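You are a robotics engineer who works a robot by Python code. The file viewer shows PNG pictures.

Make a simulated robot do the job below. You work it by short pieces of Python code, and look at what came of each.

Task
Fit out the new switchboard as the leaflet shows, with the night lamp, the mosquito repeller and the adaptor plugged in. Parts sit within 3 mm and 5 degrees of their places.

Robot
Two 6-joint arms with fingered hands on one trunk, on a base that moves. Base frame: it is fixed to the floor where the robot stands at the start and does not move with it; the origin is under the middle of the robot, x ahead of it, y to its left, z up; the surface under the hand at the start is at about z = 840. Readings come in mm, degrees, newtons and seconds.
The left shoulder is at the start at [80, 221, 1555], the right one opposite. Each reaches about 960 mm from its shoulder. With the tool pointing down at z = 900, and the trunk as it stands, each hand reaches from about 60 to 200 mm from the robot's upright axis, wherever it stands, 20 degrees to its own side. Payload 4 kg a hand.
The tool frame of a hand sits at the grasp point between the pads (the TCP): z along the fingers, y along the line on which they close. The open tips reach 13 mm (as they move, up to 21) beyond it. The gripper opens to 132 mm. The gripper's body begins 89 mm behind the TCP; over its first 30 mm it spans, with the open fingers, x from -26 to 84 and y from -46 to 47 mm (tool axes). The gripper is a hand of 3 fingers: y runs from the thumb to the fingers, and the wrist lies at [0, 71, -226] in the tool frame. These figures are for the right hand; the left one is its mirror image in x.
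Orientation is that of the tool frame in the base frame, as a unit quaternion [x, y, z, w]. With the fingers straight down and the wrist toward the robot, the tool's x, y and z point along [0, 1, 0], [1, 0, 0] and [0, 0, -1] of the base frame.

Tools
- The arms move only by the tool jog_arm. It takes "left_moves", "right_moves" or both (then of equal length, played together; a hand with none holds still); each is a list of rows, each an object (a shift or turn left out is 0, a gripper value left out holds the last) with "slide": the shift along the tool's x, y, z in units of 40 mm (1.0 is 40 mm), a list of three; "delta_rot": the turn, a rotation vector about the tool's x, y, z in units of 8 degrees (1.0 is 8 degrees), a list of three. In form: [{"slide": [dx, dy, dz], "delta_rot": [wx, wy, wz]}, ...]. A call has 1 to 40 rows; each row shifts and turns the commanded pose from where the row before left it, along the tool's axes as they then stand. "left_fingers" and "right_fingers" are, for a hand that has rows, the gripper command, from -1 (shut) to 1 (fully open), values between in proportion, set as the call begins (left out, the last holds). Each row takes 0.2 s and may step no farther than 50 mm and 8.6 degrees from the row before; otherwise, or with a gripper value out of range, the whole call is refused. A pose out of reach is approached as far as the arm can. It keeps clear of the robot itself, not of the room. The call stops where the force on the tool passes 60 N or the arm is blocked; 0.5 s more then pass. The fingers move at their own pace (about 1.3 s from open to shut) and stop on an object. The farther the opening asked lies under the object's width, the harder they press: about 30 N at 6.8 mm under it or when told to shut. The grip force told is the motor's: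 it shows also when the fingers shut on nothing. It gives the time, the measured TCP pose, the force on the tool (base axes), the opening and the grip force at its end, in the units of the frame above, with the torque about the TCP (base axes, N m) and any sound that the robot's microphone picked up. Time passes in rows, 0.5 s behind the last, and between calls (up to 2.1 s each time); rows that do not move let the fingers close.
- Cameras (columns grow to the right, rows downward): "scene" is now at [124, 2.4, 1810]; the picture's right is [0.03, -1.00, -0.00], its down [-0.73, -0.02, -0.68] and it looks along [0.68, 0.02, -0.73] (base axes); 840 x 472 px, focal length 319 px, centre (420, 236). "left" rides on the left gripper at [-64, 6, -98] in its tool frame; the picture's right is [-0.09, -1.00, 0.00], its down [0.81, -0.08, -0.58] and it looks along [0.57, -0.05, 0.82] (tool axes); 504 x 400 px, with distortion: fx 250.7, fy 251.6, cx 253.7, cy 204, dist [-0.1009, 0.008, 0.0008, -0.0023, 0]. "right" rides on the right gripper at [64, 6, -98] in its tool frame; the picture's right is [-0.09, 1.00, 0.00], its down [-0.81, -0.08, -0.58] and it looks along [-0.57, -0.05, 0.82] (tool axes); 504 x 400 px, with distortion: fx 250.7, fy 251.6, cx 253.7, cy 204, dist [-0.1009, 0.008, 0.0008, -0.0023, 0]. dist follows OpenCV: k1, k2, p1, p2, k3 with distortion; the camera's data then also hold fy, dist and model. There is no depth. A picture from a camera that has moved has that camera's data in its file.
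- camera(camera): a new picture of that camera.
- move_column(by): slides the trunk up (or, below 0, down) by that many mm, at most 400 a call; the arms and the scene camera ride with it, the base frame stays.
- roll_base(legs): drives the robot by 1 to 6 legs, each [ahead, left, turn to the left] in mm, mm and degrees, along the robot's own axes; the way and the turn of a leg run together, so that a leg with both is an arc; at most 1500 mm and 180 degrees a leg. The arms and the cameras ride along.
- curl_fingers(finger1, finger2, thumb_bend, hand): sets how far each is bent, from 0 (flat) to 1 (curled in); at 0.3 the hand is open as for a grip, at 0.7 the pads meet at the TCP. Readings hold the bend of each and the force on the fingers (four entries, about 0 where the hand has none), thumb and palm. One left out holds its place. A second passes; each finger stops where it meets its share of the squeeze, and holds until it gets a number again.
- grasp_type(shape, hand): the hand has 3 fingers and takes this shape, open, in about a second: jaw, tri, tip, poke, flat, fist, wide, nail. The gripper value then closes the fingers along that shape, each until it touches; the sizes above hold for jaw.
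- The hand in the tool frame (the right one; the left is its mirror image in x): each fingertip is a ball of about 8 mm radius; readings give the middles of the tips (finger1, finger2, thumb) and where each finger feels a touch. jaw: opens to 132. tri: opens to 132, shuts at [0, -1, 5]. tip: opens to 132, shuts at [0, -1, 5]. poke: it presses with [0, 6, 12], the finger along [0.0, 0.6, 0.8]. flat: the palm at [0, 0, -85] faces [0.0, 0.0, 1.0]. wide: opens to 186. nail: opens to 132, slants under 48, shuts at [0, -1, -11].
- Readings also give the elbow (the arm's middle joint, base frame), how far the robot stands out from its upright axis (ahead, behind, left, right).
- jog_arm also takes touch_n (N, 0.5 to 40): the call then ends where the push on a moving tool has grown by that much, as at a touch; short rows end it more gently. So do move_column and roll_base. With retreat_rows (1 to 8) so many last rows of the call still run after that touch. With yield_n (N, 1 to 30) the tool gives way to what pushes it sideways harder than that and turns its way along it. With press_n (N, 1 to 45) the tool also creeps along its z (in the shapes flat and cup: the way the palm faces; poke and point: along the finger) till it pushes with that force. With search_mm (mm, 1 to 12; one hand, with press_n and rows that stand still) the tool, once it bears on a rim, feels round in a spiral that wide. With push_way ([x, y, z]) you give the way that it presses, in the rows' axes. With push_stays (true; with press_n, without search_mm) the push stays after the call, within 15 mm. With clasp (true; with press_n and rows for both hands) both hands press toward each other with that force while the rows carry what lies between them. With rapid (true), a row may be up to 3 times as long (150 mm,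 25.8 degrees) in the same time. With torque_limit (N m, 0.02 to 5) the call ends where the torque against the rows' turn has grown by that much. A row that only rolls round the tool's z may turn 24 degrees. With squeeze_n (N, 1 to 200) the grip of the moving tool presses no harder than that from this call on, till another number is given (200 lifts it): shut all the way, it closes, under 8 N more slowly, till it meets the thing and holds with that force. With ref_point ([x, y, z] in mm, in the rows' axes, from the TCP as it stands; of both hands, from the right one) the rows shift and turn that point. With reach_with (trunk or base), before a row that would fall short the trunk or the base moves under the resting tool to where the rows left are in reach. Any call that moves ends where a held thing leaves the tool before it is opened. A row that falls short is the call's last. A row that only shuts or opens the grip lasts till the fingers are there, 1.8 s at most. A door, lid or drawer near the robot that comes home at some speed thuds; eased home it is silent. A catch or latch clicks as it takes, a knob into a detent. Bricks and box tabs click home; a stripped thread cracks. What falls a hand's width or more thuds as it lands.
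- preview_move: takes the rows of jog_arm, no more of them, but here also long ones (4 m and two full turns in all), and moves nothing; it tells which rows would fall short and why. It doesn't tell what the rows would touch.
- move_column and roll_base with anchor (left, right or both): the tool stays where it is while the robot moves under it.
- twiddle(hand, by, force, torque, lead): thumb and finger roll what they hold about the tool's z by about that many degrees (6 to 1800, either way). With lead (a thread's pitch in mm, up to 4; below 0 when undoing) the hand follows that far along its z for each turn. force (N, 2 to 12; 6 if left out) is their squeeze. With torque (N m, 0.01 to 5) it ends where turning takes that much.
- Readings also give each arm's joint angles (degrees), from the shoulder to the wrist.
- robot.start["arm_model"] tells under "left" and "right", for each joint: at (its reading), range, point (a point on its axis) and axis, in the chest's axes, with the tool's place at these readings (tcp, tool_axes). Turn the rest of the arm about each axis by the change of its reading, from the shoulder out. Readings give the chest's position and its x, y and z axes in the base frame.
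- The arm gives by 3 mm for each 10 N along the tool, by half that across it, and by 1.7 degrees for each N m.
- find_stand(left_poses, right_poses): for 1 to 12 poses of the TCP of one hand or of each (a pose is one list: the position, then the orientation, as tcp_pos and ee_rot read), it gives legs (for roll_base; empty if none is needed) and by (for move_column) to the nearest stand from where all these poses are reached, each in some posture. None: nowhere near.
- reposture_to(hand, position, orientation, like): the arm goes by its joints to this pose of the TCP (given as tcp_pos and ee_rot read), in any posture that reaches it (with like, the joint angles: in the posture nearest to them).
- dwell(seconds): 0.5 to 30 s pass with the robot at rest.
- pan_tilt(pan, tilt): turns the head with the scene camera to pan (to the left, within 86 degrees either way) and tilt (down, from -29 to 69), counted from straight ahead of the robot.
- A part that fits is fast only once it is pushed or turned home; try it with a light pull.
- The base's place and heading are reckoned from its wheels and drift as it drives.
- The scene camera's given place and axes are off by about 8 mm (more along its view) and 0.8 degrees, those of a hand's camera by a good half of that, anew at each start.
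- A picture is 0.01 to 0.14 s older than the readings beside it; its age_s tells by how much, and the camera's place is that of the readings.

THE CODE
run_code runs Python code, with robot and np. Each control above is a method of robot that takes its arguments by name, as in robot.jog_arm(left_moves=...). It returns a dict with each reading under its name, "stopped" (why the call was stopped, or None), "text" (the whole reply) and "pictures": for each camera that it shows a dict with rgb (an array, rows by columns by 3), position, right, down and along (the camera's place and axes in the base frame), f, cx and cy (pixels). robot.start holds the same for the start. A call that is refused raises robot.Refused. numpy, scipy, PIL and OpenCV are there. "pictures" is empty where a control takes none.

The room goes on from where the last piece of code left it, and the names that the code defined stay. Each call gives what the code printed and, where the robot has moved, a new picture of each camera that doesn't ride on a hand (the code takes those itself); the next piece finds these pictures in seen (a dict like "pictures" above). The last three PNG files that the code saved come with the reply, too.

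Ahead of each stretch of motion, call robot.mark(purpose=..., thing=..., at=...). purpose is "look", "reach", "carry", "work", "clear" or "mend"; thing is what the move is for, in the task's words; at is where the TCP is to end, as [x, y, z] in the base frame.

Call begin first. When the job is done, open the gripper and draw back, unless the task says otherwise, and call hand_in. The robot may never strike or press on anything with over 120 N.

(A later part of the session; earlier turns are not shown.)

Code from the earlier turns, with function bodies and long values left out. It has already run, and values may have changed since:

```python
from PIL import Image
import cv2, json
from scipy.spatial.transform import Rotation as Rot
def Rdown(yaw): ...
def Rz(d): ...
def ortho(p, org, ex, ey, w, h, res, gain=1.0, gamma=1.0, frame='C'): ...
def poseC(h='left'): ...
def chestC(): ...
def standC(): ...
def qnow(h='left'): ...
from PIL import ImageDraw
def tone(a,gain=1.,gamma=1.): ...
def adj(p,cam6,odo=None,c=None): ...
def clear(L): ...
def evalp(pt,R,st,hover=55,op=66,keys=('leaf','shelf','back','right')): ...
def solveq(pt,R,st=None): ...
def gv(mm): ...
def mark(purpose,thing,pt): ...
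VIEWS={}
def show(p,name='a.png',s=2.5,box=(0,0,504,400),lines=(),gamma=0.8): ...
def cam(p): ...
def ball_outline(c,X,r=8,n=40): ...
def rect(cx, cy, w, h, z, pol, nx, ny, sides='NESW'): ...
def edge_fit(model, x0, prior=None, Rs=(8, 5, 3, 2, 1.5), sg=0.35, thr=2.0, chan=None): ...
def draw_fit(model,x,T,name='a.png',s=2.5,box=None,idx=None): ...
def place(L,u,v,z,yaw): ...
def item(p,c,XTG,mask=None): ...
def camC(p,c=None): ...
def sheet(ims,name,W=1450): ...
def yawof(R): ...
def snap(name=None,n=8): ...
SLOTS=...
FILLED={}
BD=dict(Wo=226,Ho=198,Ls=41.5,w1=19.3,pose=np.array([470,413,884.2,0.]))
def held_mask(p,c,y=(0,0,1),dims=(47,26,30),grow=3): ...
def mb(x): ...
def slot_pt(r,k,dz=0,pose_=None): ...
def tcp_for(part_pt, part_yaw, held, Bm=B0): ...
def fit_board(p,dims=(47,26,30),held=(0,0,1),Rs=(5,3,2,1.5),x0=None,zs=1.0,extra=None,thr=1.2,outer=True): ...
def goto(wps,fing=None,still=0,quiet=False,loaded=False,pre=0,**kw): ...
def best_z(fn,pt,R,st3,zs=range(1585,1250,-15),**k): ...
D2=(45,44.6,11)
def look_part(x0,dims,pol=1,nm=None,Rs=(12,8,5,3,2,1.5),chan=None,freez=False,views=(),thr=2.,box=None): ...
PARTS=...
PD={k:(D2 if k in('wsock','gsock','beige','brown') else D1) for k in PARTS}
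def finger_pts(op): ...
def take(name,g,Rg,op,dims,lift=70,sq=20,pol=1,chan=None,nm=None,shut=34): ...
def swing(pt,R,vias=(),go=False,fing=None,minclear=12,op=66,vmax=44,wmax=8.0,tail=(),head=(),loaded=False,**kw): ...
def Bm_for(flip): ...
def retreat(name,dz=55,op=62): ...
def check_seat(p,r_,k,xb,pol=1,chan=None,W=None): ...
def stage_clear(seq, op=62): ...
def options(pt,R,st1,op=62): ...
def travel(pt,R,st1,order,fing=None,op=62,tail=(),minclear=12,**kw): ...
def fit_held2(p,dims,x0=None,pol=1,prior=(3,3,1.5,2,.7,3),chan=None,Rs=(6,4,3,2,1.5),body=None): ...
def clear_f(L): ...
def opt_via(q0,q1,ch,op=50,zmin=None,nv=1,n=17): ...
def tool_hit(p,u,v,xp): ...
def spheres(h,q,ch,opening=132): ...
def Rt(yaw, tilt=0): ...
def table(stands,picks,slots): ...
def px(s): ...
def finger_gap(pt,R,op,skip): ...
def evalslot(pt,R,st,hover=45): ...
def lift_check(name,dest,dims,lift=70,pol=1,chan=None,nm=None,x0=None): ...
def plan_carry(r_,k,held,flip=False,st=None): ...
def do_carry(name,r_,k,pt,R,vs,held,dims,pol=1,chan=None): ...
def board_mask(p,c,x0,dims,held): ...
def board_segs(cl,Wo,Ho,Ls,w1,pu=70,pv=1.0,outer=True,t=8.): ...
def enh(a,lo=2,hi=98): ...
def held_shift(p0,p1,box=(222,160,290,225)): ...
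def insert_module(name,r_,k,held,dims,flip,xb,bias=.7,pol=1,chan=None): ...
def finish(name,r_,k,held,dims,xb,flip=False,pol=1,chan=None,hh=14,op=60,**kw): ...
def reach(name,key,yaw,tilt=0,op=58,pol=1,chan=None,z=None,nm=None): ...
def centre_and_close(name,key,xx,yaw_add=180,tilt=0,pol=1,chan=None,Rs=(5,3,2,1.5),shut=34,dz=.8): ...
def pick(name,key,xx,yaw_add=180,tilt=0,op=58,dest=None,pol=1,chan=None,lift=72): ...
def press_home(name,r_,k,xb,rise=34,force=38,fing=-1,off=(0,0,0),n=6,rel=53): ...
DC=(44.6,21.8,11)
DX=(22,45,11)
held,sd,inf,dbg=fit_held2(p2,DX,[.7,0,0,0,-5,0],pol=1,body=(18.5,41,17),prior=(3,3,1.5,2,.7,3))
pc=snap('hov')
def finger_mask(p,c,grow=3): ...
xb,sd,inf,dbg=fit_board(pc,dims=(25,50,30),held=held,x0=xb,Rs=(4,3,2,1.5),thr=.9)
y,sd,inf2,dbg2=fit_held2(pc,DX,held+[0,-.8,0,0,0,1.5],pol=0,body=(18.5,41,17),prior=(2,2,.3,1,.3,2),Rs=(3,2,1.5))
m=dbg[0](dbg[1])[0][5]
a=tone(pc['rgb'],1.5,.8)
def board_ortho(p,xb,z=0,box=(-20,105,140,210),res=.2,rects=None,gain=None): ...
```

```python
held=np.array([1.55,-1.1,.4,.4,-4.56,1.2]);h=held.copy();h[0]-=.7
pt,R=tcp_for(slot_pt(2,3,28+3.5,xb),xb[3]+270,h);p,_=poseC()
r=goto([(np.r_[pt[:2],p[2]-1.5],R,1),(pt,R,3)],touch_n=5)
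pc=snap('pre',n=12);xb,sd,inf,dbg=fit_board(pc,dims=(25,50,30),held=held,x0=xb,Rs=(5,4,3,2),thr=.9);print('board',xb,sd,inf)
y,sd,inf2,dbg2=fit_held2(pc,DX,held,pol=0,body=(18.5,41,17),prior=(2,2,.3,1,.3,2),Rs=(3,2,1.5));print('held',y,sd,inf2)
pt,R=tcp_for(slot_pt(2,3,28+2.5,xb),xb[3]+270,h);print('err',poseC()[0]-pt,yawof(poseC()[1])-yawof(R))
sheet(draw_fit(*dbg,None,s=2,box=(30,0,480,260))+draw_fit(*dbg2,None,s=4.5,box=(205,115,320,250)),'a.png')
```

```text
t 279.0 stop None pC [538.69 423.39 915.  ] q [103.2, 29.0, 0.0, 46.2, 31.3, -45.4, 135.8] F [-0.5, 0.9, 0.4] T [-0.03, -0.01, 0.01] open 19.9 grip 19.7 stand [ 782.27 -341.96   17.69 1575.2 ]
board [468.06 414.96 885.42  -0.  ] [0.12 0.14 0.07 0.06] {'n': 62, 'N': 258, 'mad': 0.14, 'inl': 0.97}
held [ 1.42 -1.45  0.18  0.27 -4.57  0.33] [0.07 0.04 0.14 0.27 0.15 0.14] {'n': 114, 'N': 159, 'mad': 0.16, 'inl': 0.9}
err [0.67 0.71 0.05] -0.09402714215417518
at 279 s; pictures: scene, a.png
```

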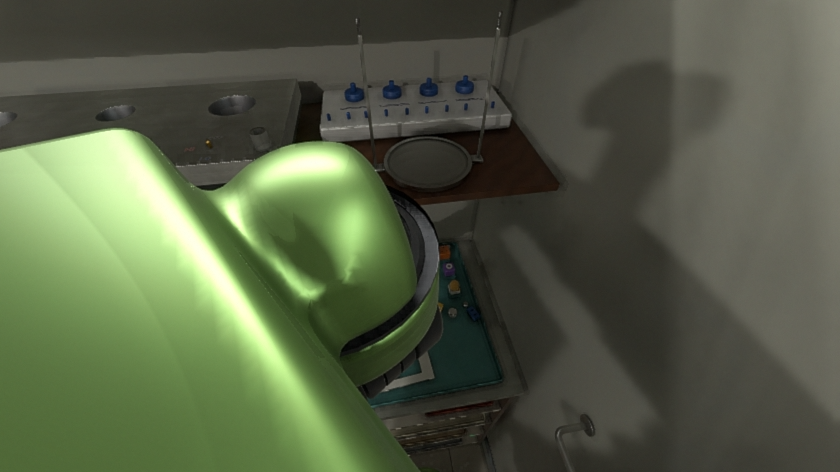

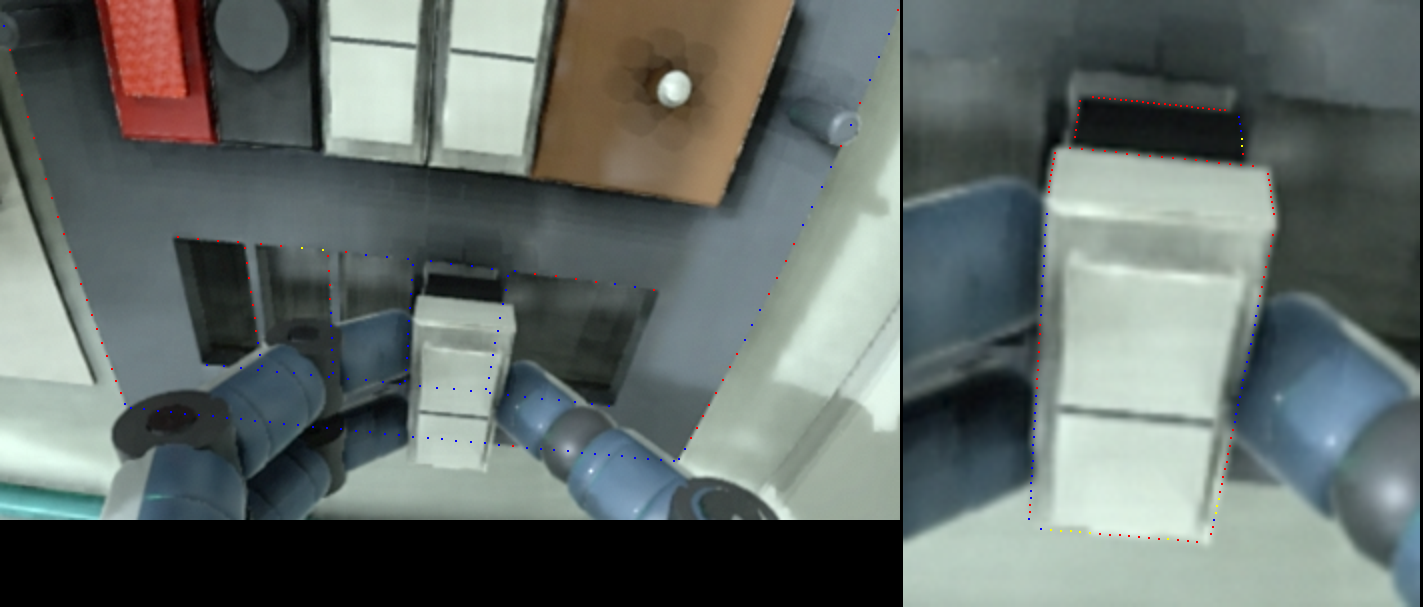

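```python
held=np.array([1.45,-1.45,.25,.3,-4.57,.6]);h=held.copy();h[0]-=.7
pt,R=tcp_for(slot_pt(2,3,28+2.5,xb),xb[3]+270,h)
r=goto([(pt,R,1),(pt,R,1),(pt-[0,0,4],R,2),(pt-[0,0,16],R,3)],touch_n=6)
pc=snap('in');xb2,sd,inf,dbg=fit_board(pc,dims=(25,50,30),held=held,x0=xb,Rs=(4,3,2),thr=.9)
d=poseC()[0]+poseC()[1]@held[:3]-slot_pt(2,3,11,xb2);print(xb2,inf,d)
show(pc,'a.png',2.5,(150,100,360,260),gamma=.6)
if d[2]<7.5:
    print(solveq(slot_pt(2,3,5,xb),Rdown(270)),clear(spheres('left',solveq(slot_pt(2,3,24,xb),Rdown(270)),chestC(),4)))
    ok=press_home('white switch',2,3,xb,rise=d[2]+31.5,fing=gv(3),rel=31);print(ok)
```

```text
t 280.8 stop None pC [536.68 422.76 900.1 ] q [103.3, 30.4, 0.0, 41.0, 33.5, -42.1, 132.2] F [0.7, -1.4, 3.0] T [0.01, 0.0, -0.04] open 19.9 grip 20.2 stand [ 782.27 -341.96   17.69 1574.4 ]
[467.51 415.08 883.89   0.08] {'n': 70, 'N': 268, 'mad': 0.15, 'inl': 0.97} [ 0.89 -0.17  4.66]
[100.79  29.8    0.    40.34  30.18 -37.67 132.75] {'leaf': (25, 2), 'shelf': (110, 1), 'counter': (50, 6), 'back': (99, 6), 'right': (357, 0)}
t 284.9 stop None pC [536.17 427.73 908.9 ] q [101.6, 29.2, 0.0, 43.7, 29.8, -39.8, 133.5] F [-0.1, -5.2, 33.2] T [-0.08, 0.02, 0.01] open 6.6 grip 15.2 stand [ 782.27 -341.96   17.69 1575.3 ]
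  >> heard: snap
  tips [[-12.8, 4.2, 1.3], [12.0, 3.6, 1.2], [0.1, -2.0, 0.1]] [13.5, 12.8, 0.0, 0.1, 18.0, 0.0] tcp above frame 23.5
True
at 285 s; pictures: scene, a.png
```

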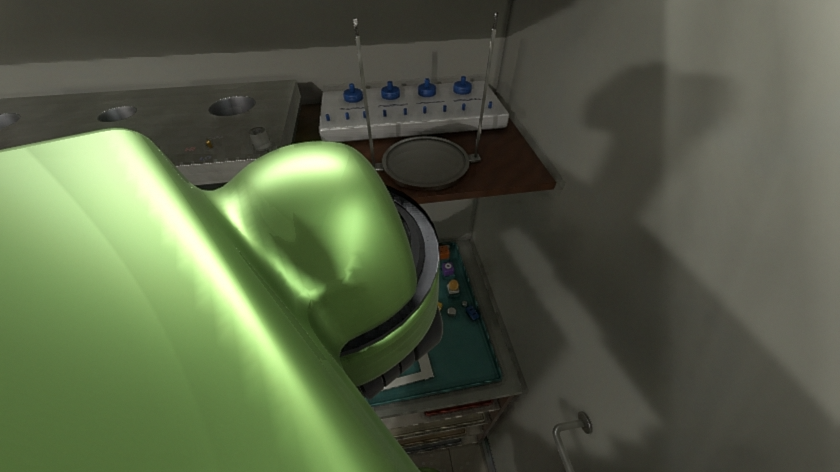

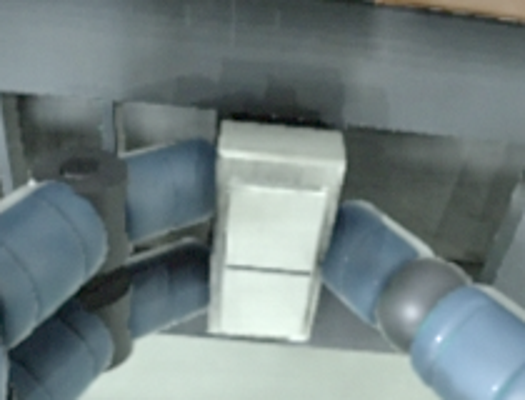

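```python
retreat('white switch',op=60);FILLED[(2,3)]=11.5
pc=snap('out23');show(pc,'c.png',1.8,(60,0,460,300))
st=standC();PARTS['beige']=(951.5,479,52.6);u,v,a=PARTS['beige']
print([(z,evalslot(slot_pt(2,4,12),Rdown(0),(*st[:3],z))) for z in(1510,1500,1490)],evalp((u,v,874),Rdown(a+180),(*st[:3],1500),op=60))
st1=np.r_[st[:3],1498];o=options((u,v,925),Rdown(a+180),st1)
```

```text
cmd offset [  2.05  -0.44 -17.67]
t 286.1 stop None pC [536.12 426.46 963.4 ] q [101.7, 24.4, 0.0, 62.1, 23.4, -52.4, 142.1] F [0.1, 0.2, -0.4] T [0.0, 0.04, -0.03] open 59.1 grip 0.1 stand [ 782.27 -341.96   17.69 1576.  ]
[(1510, None), (1500, ((48, 'leaf'), [90, 40, 0, 37, -41, -68, -95])), (1490, ((42, 'leaf'), [90, 39, 0, 40, -40, -70, -97]))] ((52, 'back'), [60, 28, 0, 53, 22, -46, 145])
AC {'leaf': 53, 'shelf': 99, 'back': 29, 'right': 180, 'low': 17}
CA {'leaf': -24, 'shelf': 129, 'back': 29, 'right': 180, 'low': -20}
q [ 60.  27.   0.  65.  19. -56. 149.] base (33, 56)
at 286 s; pictures: scene, c.png
```

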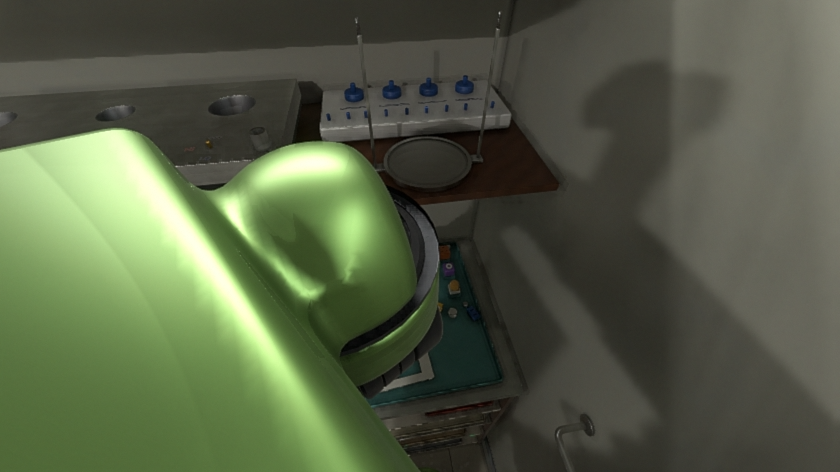

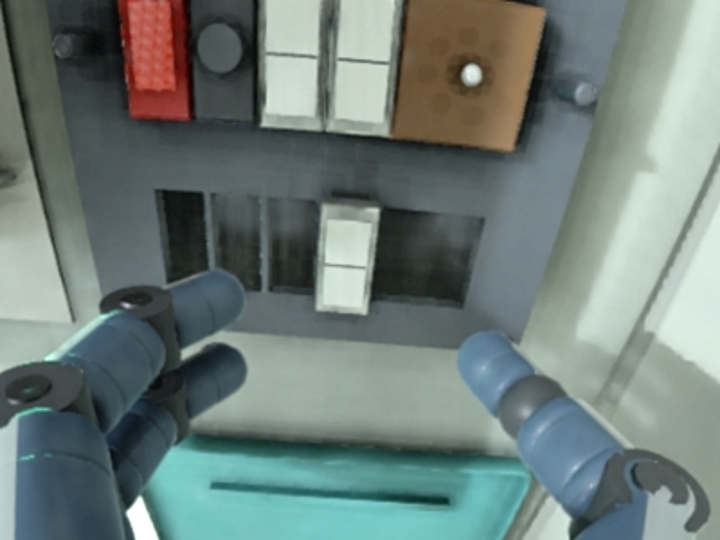

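```python
mark('reach','two-pin socket',(u,v,874))
travel((u,v,925),Rdown(a+180),st1,'AC',fing=gv(60))
xx,p=look_part((u,v,873.3,a),D2,pol=1,nm='Hbeige',freez=True);show(p,'b.png',2)
```

```text
({'leaf': (52, 2), 'shelf': (103, 1), 'counter': (107, 6), 'back': (27, 6), 'right': (186, 6)}, 965, 5)
t 289.4 stop None pC [ 951.5   477.96 1003.5 ] q [60.5, 25.6, 0.0, 66.7, 19.5, -56.5, 149.0] F [0.0, -0.5, 0.4] T [-0.02, 0.01, 0.0] open 59.1 grip 0.1 stand [ 782.27 -341.96   17.69 1575.9 ]
t 290.8 stop None pC [951.91 479.29 926.2 ] q [60.5, 25.6, 0.0, 66.8, 19.5, -56.6, 149.0] F [-0.3, 0.7, 0.0] T [0.02, 0.01, 0.0] open 59.1 grip 0.1 stand [ 782.27 -341.96   17.69 1497.5 ]
part [953.89 477.98 873.21  52.62] [0.07 0.05 0.17 0.12] {'n': 116, 'N': 118, 'mad': 0.13, 'inl': 1.0}
at 291 s; pictures: scene, a.png, b.png
```

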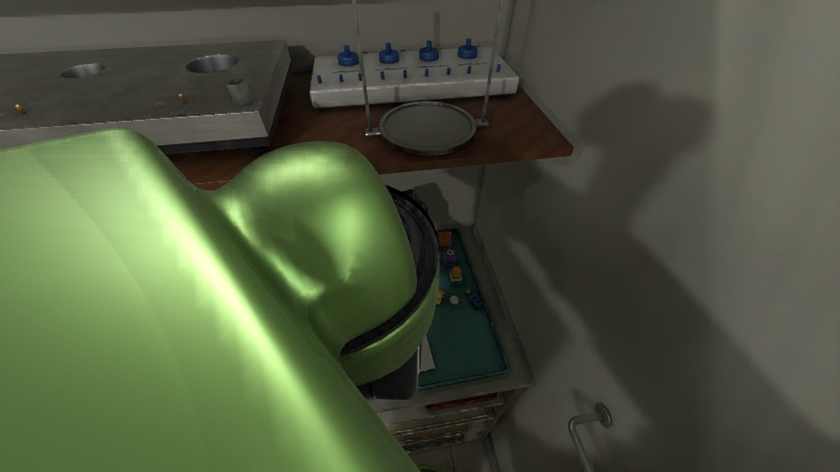

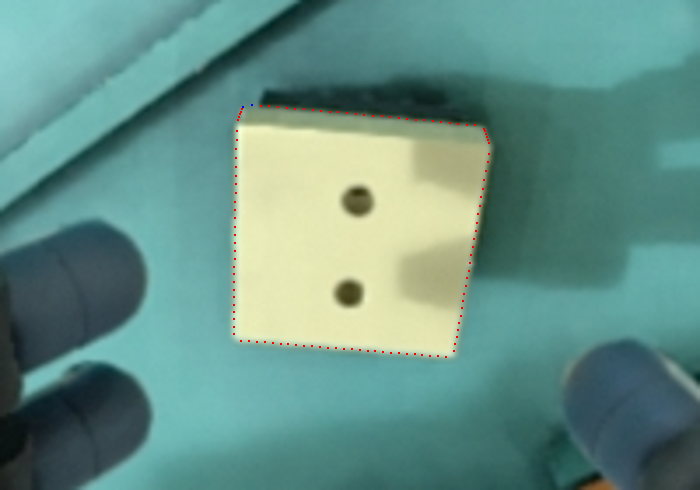

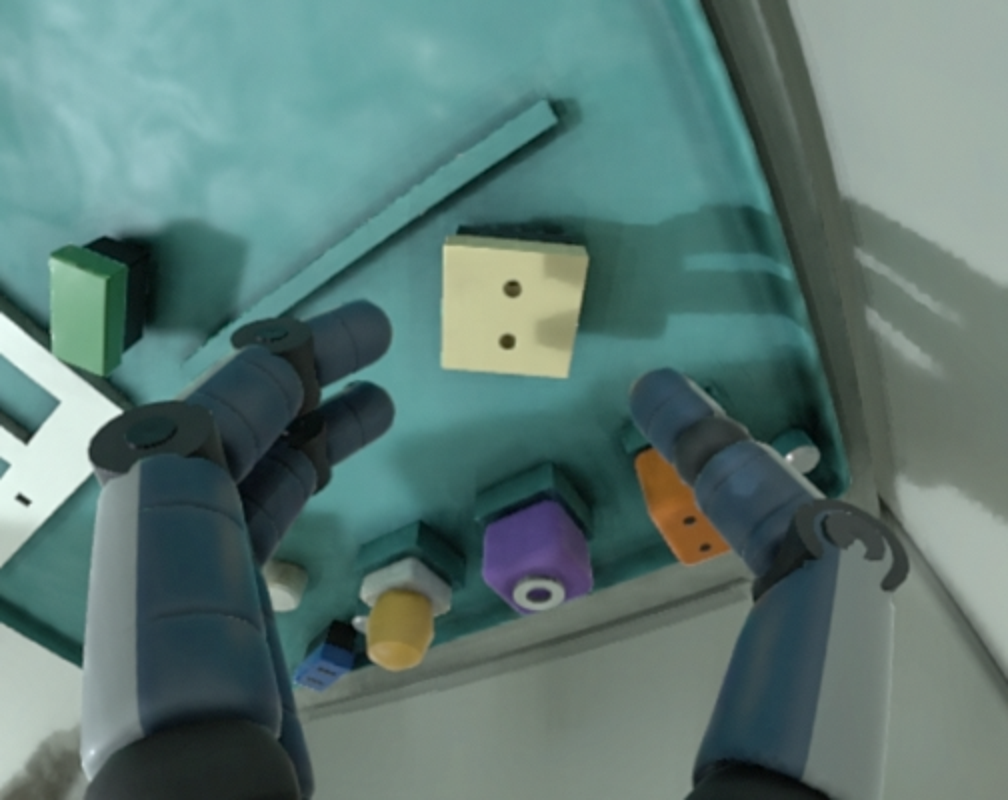

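```python
held=pick('two-pin socket','beige',xx,op=60,dest=slot_pt(2,4,12),pol=1);VIEWS['Lbeige']=VIEWS['low']
pt,R=tcp_for(slot_pt(2,4,28+18),BD['pose'][3],held)
vs=opt_via(qnow(),solveq(pt+[0,0,20],R),chestC(),45,zmin=944,nv=2)
swing(pt+[0,0,20],R,vias=vs,tail=[(pt,R)],op=45)
```

```text
gap [(44.3, 'ada'), (78.8, 'green')]
low [954.78 477.14 872.74  52.62] {'n': 107, 'N': 118, 'mad': 0.15, 'inl': 0.98} err tool [ 0.92  0.44 -0.43] -0.1
open 41.5 [8.9, 8.9, 0.0, 0.0, 17.8, 0.0] [[-11.7, 28.2, 5.0], [12.2, 28.1, 5.8], [-0.5, -27.8, 3.3]]
held [-0.24 -0.15 -0.35  0.95 -0.8   0.4 ] [0.05 0.06 0.1  0.25 0.14 0.15] {'n': 137, 'N': 195, 'mad': 0.11, 'inl': 0.99} open 41.3
({'leaf': (48, 2), 'shelf': (108, 0), 'counter': (77, 6), 'back': (30, 5), 'right': (182, 6)}, 943, 16)
32 [[950, 478, 948], [784, 490, 944], [677, 510, 955], [580, 521, 956], [543, 511, 950], [556, 492, 945]] every row is in reach
at 294 s; pictures: scene, a.png
```

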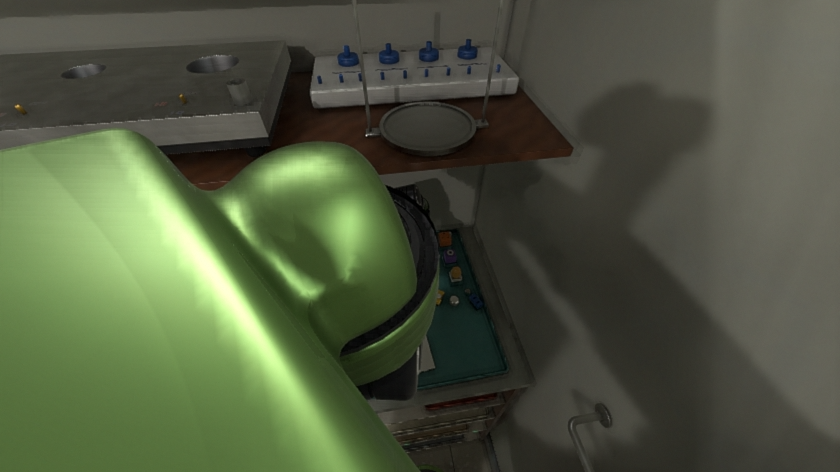

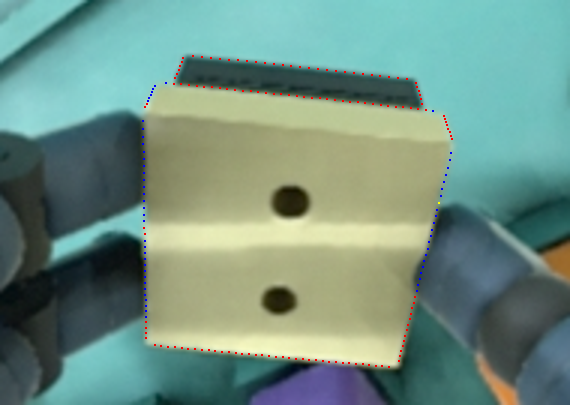

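```python
def row_segs(cl,zt=11.):
    L=[]
    for r in SLOTS:
        for k,(y_,n) in enumerate(SLOTS[r]):
            if (r,k) not in FILLED or (r,k)==(1,1): continue
            x_=(r-1)*70;w=22.5*n-.5
            # the silhouette: top edge on the far side, foot on the near side
            for side,sg in(('E',1),('W',-1)):
                far=(cl[0]-(x_+sg*22.4))*sg<0
                if far: L+=rect(x_,y_,44.9,w,zt,0,4,4*n,side)
    return L
def fit_board(p,dims=(47,26,30),held=(0,0,1),Rs=(5,3,2,1.5),x0=None,zs=1.0,thr=1.0,outer=True):
    c=cam(p);x0=BD['pose'].copy() if x0 is None else np.array(x0,float)
    mk0=held_mask(p,c,held,dims) if dims else finger_mask(p,c);mk=board_mask(p,c,x0,dims,held)
    cl=Rz(x0[3]).T@(camC(p)-x0[:3])
    L=board_segs(cl,BD['Wo'],BD['Ho'],BD['Ls'],BD['w1'],outer=outer);L2=row_segs(cl)
    def model(x):
        c_=adj(c,np.r_[0,0,0,x[4:6],0]);a=item(p,c_,place(L,*x[:4]),mk);b=item(p,c_,place(L2,*x[:4]),mk0)
        return [a,b]
    x,sd,inf,T=edge_fit(model,np.r_[x0,0,0],lambda x:np.r_[(x[2]-x0[2])/zs,x[4:6]/.05],Rs,thr=thr)
    m1=lambda x:[(lambda a,b:(a[0],a[1],np.r_[a[2],b[2]],None,None,None))(*model(x))]
    return x[:4],sd[:4],inf,(m1,x,[tuple(np.concatenate([T[0][i],T[1][i]]) for i in range(3))])
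print(fit_board(VIEWS['out10'],dims=None,x0=(465.4,414.4,884.2,0))[:3])
xb,inf,y=do_carry('two-pin socket',2,4,pt,R,vs,held,D2)
```

```text
(array([465.32, 414.42, 884.29,   0.06]), array([0.18, 0.11, 0.09, 0.03]), {'n': 204, 'N': 318, 'mad': 0.16, 'inl': 0.96})
({'leaf': (48, 2), 'shelf': (108, 0), 'counter': (77, 6), 'back': (30, 5), 'right': (182, 6)}, 943, 16)
t 301.2 stop None pC [535.52 456.7  929.3 ] q [91.5, 36.4, 0.0, 49.7, -38.0, -74.8, -101.4] F [0.2, -0.8, -0.6] T [0.0, -0.01, 0.0] open 41.2 grip 19.5 stand [ 782.2  -341.89   17.69 1498.2 ]
board [467.09 412.89 883.52   0.28] [0.12 0.14 0.1  0.05] {'n': 81, 'N': 262, 'mad': 0.15, 'inl': 0.96}
held [-0.3  -0.12 -0.18  0.89 -0.93  0.2 ] {'n': 118, 'N': 158, 'mad': 0.08, 'inl': 1.0}
at 301 s; pictures: scene, b.png
```

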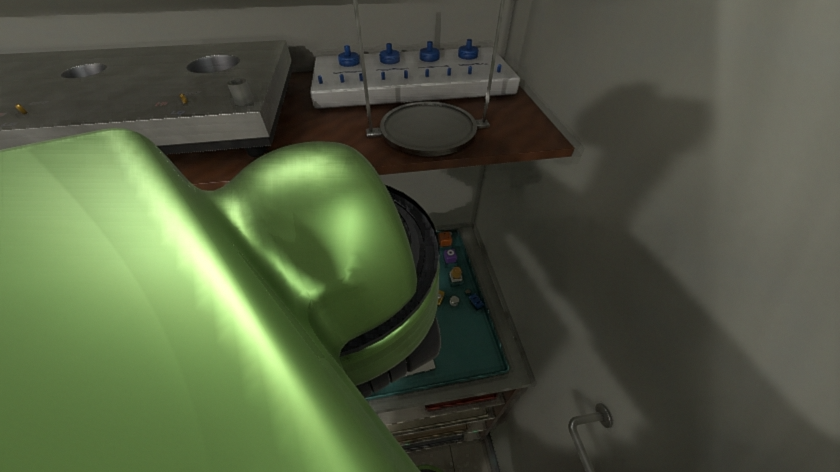

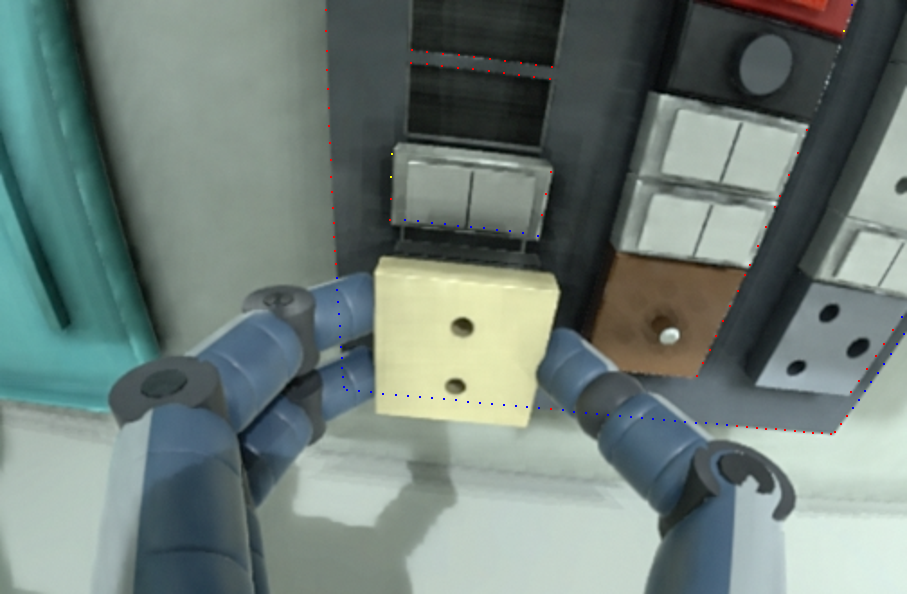

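```python
held=(held+y)/2
xb=finish('two-pin socket',2,4,held,D2,xb,pol=1,fing=gv(14),op=58,hh=11.5)
st=standC()
print([(k,max(best_z(evalslot,slot_pt(2,k,12),Rdown(0),st[:3],zs=range(1585,1500,-5)))[:2]) for k in(2,1,0)])
print([(tl,evalp((1099,243,874),Rt(289,tl),(*st[:3],1584),op=56),max(best_z(evalslot,slot_pt(2,1,12),Rt(0,tl),st[:3],zs=range(1585,1500,-5)))[:2]) for tl in(0,3,6)])
```

```text
board [465.57 413.4  885.18   0.15] {'n': 80, 'N': 262, 'mad': 0.14, 'inl': 0.99}
held change [-0.04  0.04  0.04  0.01 -0.05 -0.11] {'n': 118, 'N': 158, 'mad': 0.08, 'inl': 1.0}
err [-0.18  0.42  1.48] yawerr 0.25
no touch [0.8, 1.6, 2.9] part-seat [0.26 0.08 4.47] {'n': 85, 'N': 262, 'mad': 0.12, 'inl': 0.96}
t 308.7 stop None pC [534.74 458.57 909.3 ] q [90.9, 40.8, 0.0, 37.1, -41.0, -68.9, -96.1] F [-1.9, -10.0, 38.8] T [-0.19, 0.03, -0.03] open 14.6 grip 0.1 stand [ 782.34 -342.03   17.69 1498.1 ]
  >> heard: snap
  tips [[-11.9, 11.7, 4.1], [11.8, 12.9, 3.3], [0.7, -11.5, 2.7]] [11.5, 12.0, 0.1, 0.0, 15.0, 0.0] tcp above frame 24.1
cmd offset [  1.11  -0.47 -19.58]
t 310.1 stop None pC [533.05 458.92 962.1 ] q [91.2, 36.5, 0.0, 55.0, -38.4, -79.5, -105.3] F [-0.6, 0.4, -0.7] T [0.01, 0.0, 0.01] open 58.9 grip 0.2 stand [ 782.27 -341.96   17.69 1497.3 ]
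[(2, ((53, 'leaf'), 1575)), (1, ((42, 'leaf'), 1585)), (0, ((28, 'leaf'), 1585))]
[(0, ((2, 'right'), [23, 12, 0, 63, -41, -65, -97]), ((42, 'leaf'), 1585)), (3, ((13, 'right'), [23, 10, 0, 65, -41, -62, -96]), ((34, 'leaf'), 1585)), (6, ((24, 'right'), [24, 8, 0, 67, -40, -60, -95]), ((27, 'leaf'), 1585))]
at 310 s; pictures: scene, a.png, c.png
```

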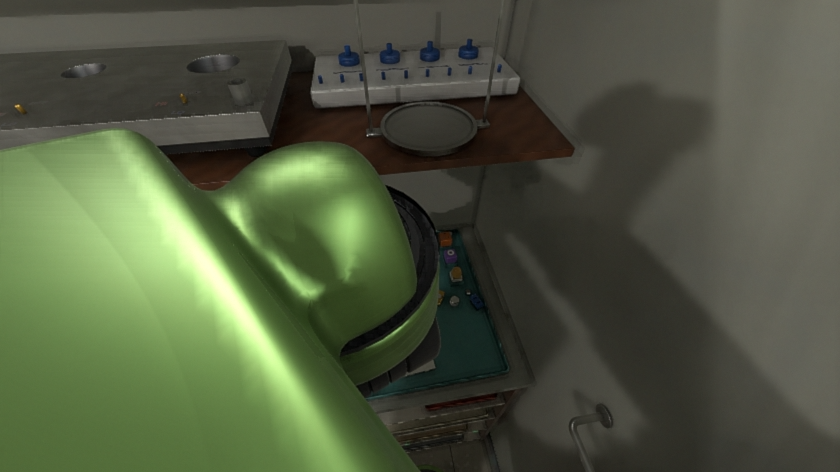

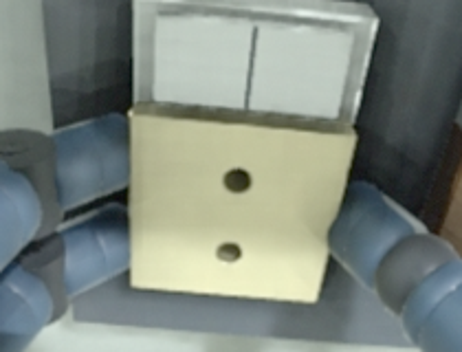

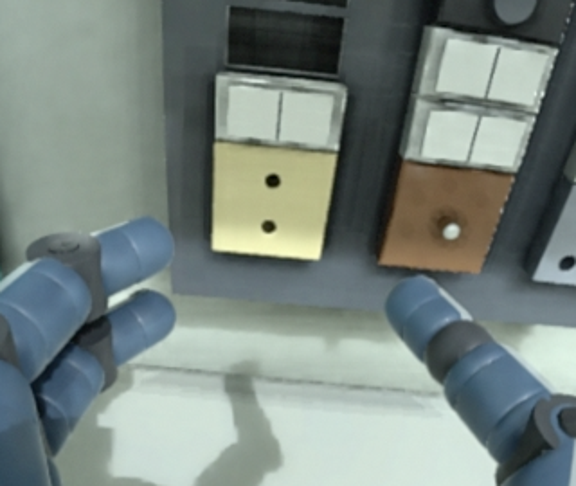

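```python
import inspect
ps=snap('now0','scene') if 'cam' in inspect.signature(snap).parameters else None
```

```text
at 310 s; pictures: none, as the robot has not moved
```

```python
PD['green']=DC;PD['blue']=DC;PD['yellow']=DC
PARTS['green']=(868,349,121)
xx=reach('green blank','green',301,tilt=0,op=58,pol=0,z=1575)
print(xx)
```

```text
t 311.5 stop None pC [ 534.09  458.24 1040.4 ] q [91.2, 36.4, 0.0, 55.0, -38.4, -79.4, -105.3] F [-0.1, 0.2, 0.4] T [0.02, 0.0, 0.0] open 58.6 grip 0.0 stand [ 782.2  -341.89   17.69 1576.6 ]
({'leaf': (115, 2), 'shelf': (48, 1), 'counter': (68, 6), 'back': (76, 3), 'right': (222, 3)}, 926, 16)
t 314.0 stop None pC [865.72 349.08 924.2 ] q [57.3, 4.6, 0.0, 82.6, -32.0, -61.1, -124.6] F [-0.3, -0.2, -0.8] T [-0.02, 0.01, -0.01] open 58.6 grip 0.0 stand [ 782.27 -341.96   17.69 1577.  ]
part [869.36 348.14 870.99 120.87] [0.14 0.08 0.33 0.19] {'n': 89, 'N': 90, 'mad': 0.19, 'inl': 1.0}
[869.36 348.14 870.99 120.87  44.6   21.8   11.  ]
at 314 s; pictures: scene, a.png
```

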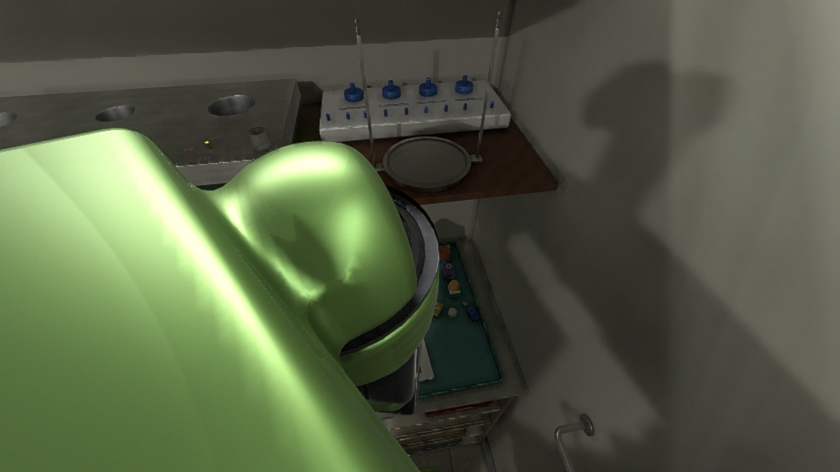

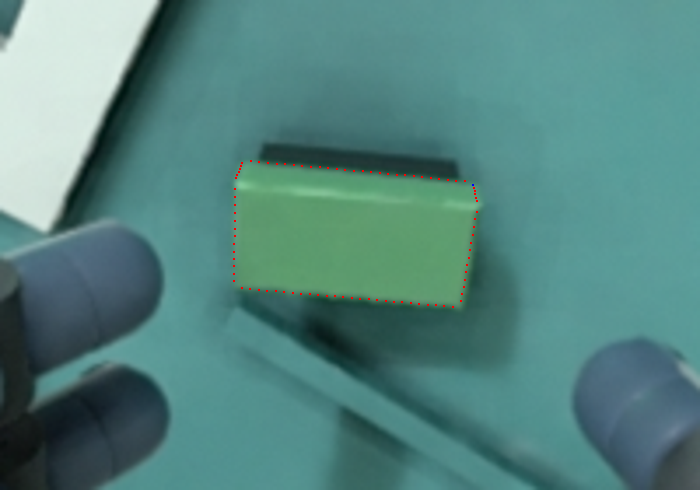

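```python
held=pick('green blank','green',xx,tilt=0,op=58,dest=slot_pt(2,2,12),pol=0)
print(held)
pt,R,vs=plan_carry(2,2,held)
```

```text
gap [(66.1, 'yellow'), (114.9, 'knob')]
low [870.   349.11 872.46 120.75] {'n': 90, 'N': 90, 'mad': 0.2, 'inl': 0.92} err tool [ 0.58  0.46 -0.62] 0.1
open 41.0 [9.7, 9.3, 0.1, 0.0, 19.1, 0.1] [[-11.9, 29.0, 5.1], [11.7, 29.6, 4.9], [-0.6, -26.8, 2.7]]
held [-0.    0.57  0.85  0.58 -0.33  2.1 ] [0.11 0.09 0.16 0.3  0.18 0.21] {'n': 125, 'N': 157, 'mad': 0.15, 'inl': 0.94} open 41.0
[-0.    0.57  0.85  0.58 -0.33  2.1 ]
({'leaf': (68, 2), 'shelf': (96, 1), 'counter': (84, 6), 'back': (127, 3), 'right': (221, 3)}, 942, 15)
10 [[866, 346, 948], [813, 371, 945], [758, 390, 943], [702, 402, 942], [646, 409, 943], [589, 410, 946]] every row is in reach
at 318 s; pictures: scene, a.png
```

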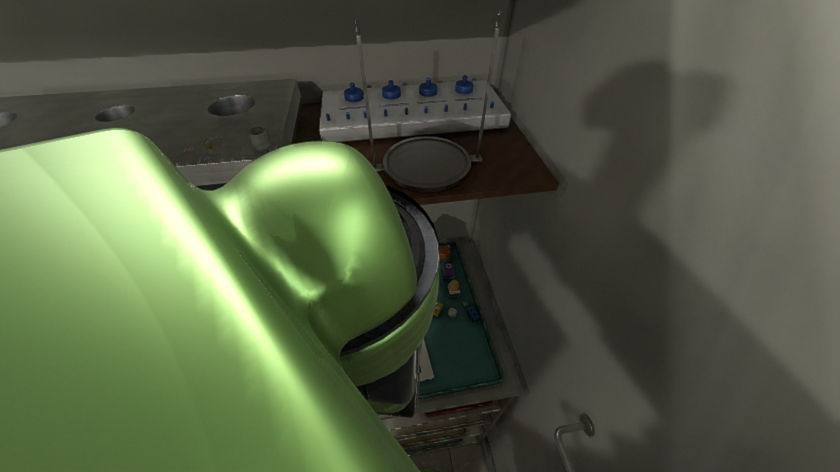

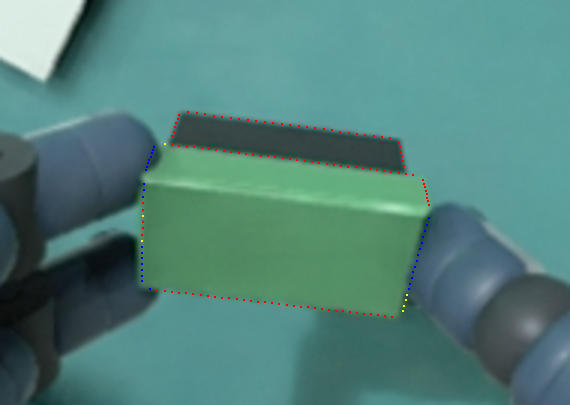

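```python
xb,inf,y=do_carry('green blank',2,2,pt,R,vs,held,DC,pol=0)
```

```text
({'leaf': (68, 2), 'shelf': (96, 1), 'counter': (84, 6), 'back': (127, 3), 'right': (221, 3)}, 942, 15)
t 320.8 stop None pC [534.73 405.   931.  ] q [93.0, 29.9, 0.0, 47.5, -40.3, -68.5, -96.0] F [0.5, -0.4, -0.7] T [-0.02, -0.01, 0.01] open 39.6 grip 20.3 stand [ 782.2  -341.89   17.69 1576.  ]
board [465.38 413.89 883.59   0.02] [0.13 0.11 0.1  0.04] {'n': 138, 'N': 268, 'mad': 0.12, 'inl': 0.99}
held [-0.02 -0.35  1.21  0.67 -0.43  1.89] {'n': 87, 'N': 120, 'mad': 0.14, 'inl': 0.97}
at 321 s; pictures: scene, b.png
```

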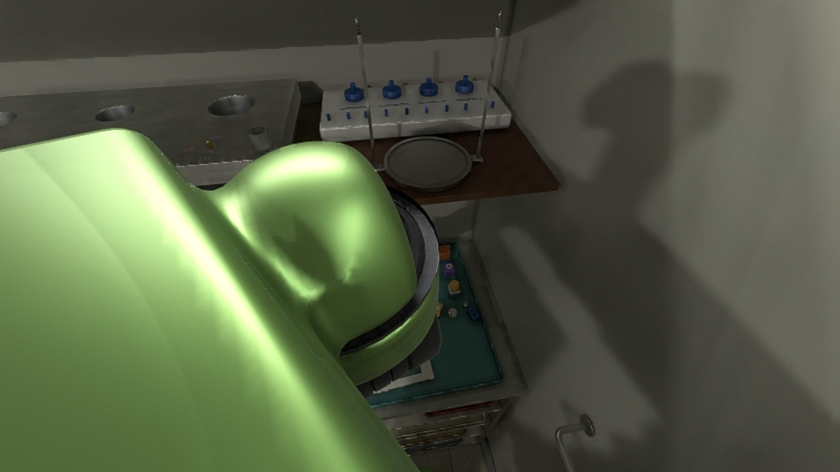

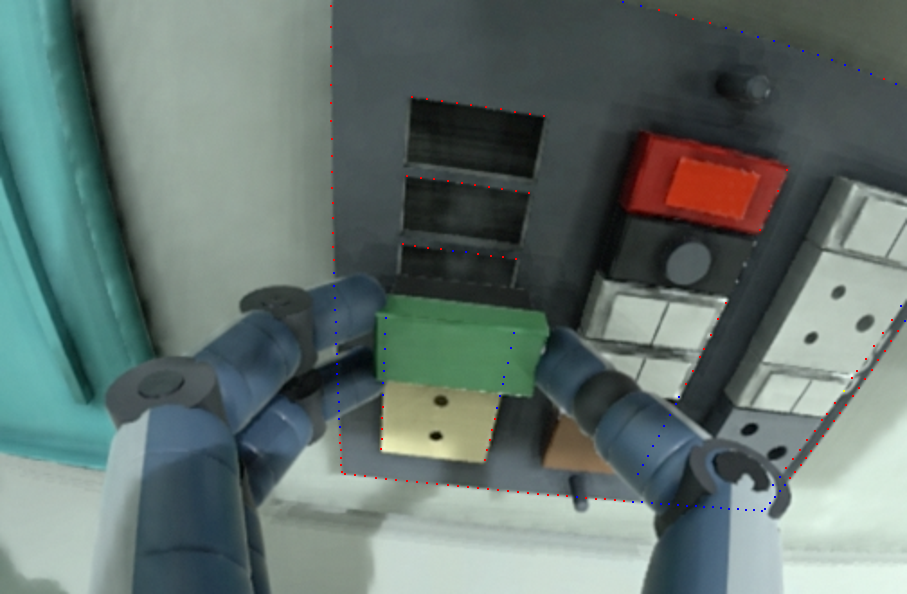

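```python
held=(held+y)/2
xb=finish('green blank',2,2,held,DC,xb,pol=0,fing=gv(8),op=56,hh=11.5)
```

```text
board [466.64 414.98 884.8    0.1 ] {'n': 110, 'N': 268, 'mad': 0.14, 'inl': 0.97}
held change [-0.05 -0.45  0.15 -0.07 -0.04 -0.41] {'n': 80, 'N': 120, 'mad': 0.14, 'inl': 0.95}
err [ 0.37 -1.54  1.03] yawerr 0.12
no touch [-1.1, -2.0, 3.8] part-seat [-0.14  1.55  5.44] {'n': 115, 'N': 268, 'mad': 0.14, 'inl': 0.97}
t 327.9 stop None pC [533.34 404.   909.8 ] q [92.9, 33.8, 0.0, 35.8, -43.8, -61.1, -91.3] F [-6.2, -10.6, 40.6] T [0.05, -0.1, -0.07] open 6.9 grip 0.0 stand [ 782.34 -342.03   17.69 1577.4 ]
  >> heard: snap
  tips [[-12.1, 9.6, 4.3], [12.0, 6.8, 1.5], [-0.2, -9.6, 2.6]] [7.5, 23.1, 0.0, 0.1, 10.3, 0.0] tcp above frame 26.5
cmd offset [  2.47  -1.18 -19.31]
t 329.7 stop None pC [532.01 406.03 966.7 ] q [93.1, 27.6, 0.0, 57.4, -39.0, -72.8, -102.9] F [1.0, 0.5, -0.4] T [-0.03, -0.01, -0.02] open 56.2 grip 0.0 stand [ 782.27 -341.96   17.69 1575.  ]
at 330 s; pictures: scene, a.png, c.png
```

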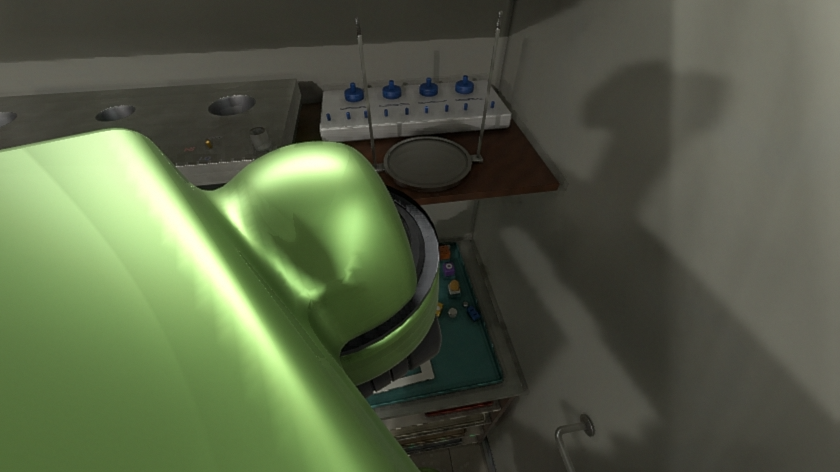

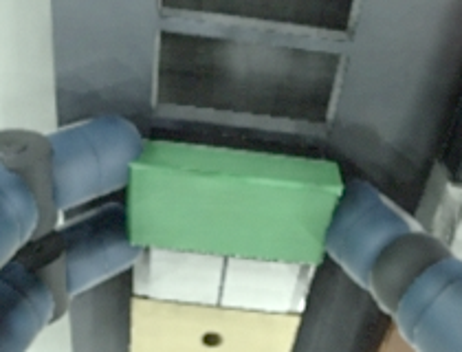

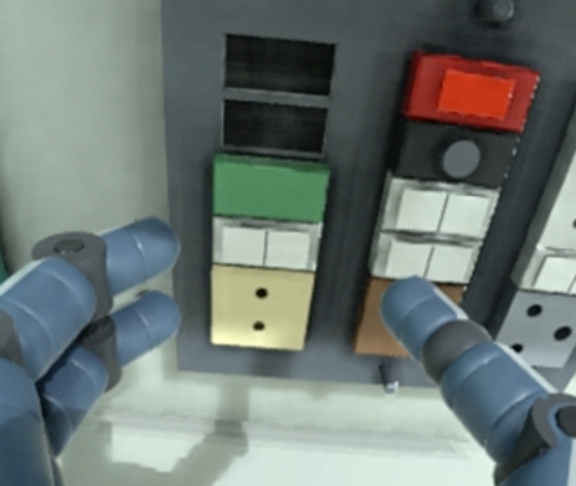

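```python
st=standC();print(st)
for tilt in (0,2,3,4,6):
    for z in (1575,1584):
        print(tilt,z,evalp((1099.5,242.4,874),Rt(289,tilt),(*st[:3],z),op=55),finger_gap(np.array([1099.5,242.4,874]),Rt(289,tilt),55,'blue'))
for k in (0,1):
  for z in (1575,1584): print(k,z,evalp(slot_pt(2,k,12),Rdown(0),(*st[:3],z),op=56))
```

```text
[ 782.27 -341.96   17.69 1575.  ]
0 1575 ((1, 'right'), [23, 12, 0, 65, -41, -66, -98]) [(4.1, 'cap1'), (25.5, 'lamp')]
0 1584 ((1, 'right'), [23, 12, 0, 63, -41, -65, -97]) [(4.1, 'cap1'), (25.5, 'lamp')]
2 1575 ((9, 'right'), [23, 10, 0, 67, -40, -65, -97]) [(4.1, 'cap1'), (25.6, 'lamp')]
2 1584 ((9, 'right'), [23, 11, 0, 64, -41, -63, -96]) [(4.1, 'cap1'), (25.6, 'lamp')]
3 1575 ((12, 'right'), [23, 10, 0, 68, -40, -64, -97]) [(4.1, 'cap1'), (25.7, 'lamp')]
3 1584 ((12, 'right'), [23, 10, 0, 65, -41, -63, -96]) [(4.1, 'cap1'), (25.7, 'lamp')]
4 1575 ((16, 'right'), [24, 9, 0, 68, -40, -63, -97]) [(4.1, 'cap1'), (25.8, 'lamp')]
4 1584 ((16, 'right'), [24, 10, 0, 66, -41, -62, -95]) [(4.1, 'cap1'), (25.8, 'lamp')]
6 1575 ((23, 'right'), [24, 8, 0, 70, -40, -62, -96]) [(4.0, 'cap1'), (25.9, 'lamp')]
6 1584 ((23, 'right'), [24, 8, 0, 67, -40, -60, -95]) [(4.0, 'cap1'), (25.9, 'lamp')]
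0 1575 ((24, 'leaf'), [94, 22, 0, 53, -41, -65, -97])
0 1584 ((27, 'leaf'), [94, 23, 0, 50, -42, -64, -95])
1 1575 ((37, 'leaf'), [93, 27, 0, 45, -42, -64, -94])
1 1584 ((41, 'leaf'), [93, 28, 0, 42, -43, -62, -92])
at 330 s; pictures: none, as the robot has not moved
```

```python
xx=reach('blue USB module','blue',289.2,tilt=4,op=55,pol=0)
print(xx);show(VIEWS['Hblue'],'b.png',1.8)
```

```text
({'leaf': (67, 2), 'shelf': (103, 1), 'counter': (64, 6), 'back': (127, 3), 'right': (24, 3)}, 922, 14)
t 334.0 stop None pC [1099.69  239.58  924.5 ] q [23.9, 5.9, 0.0, 81.0, -37.3, -70.7, -103.3] F [0.0, 0.2, -0.7] T [-0.04, 0.0, -0.01] open 55.5 grip 0.0 stand [ 782.27 -341.96   17.69 1575.6 ]
part [1099.87  242.42  874.21  109.16] [0.11 0.06 0.23 0.17] {'n': 90, 'N': 90, 'mad': 0.13, 'inl': 0.99}
[1099.87  242.42  874.21  109.16   44.6    21.8    11.  ]
at 334 s; pictures: scene, a.png, b.png
```

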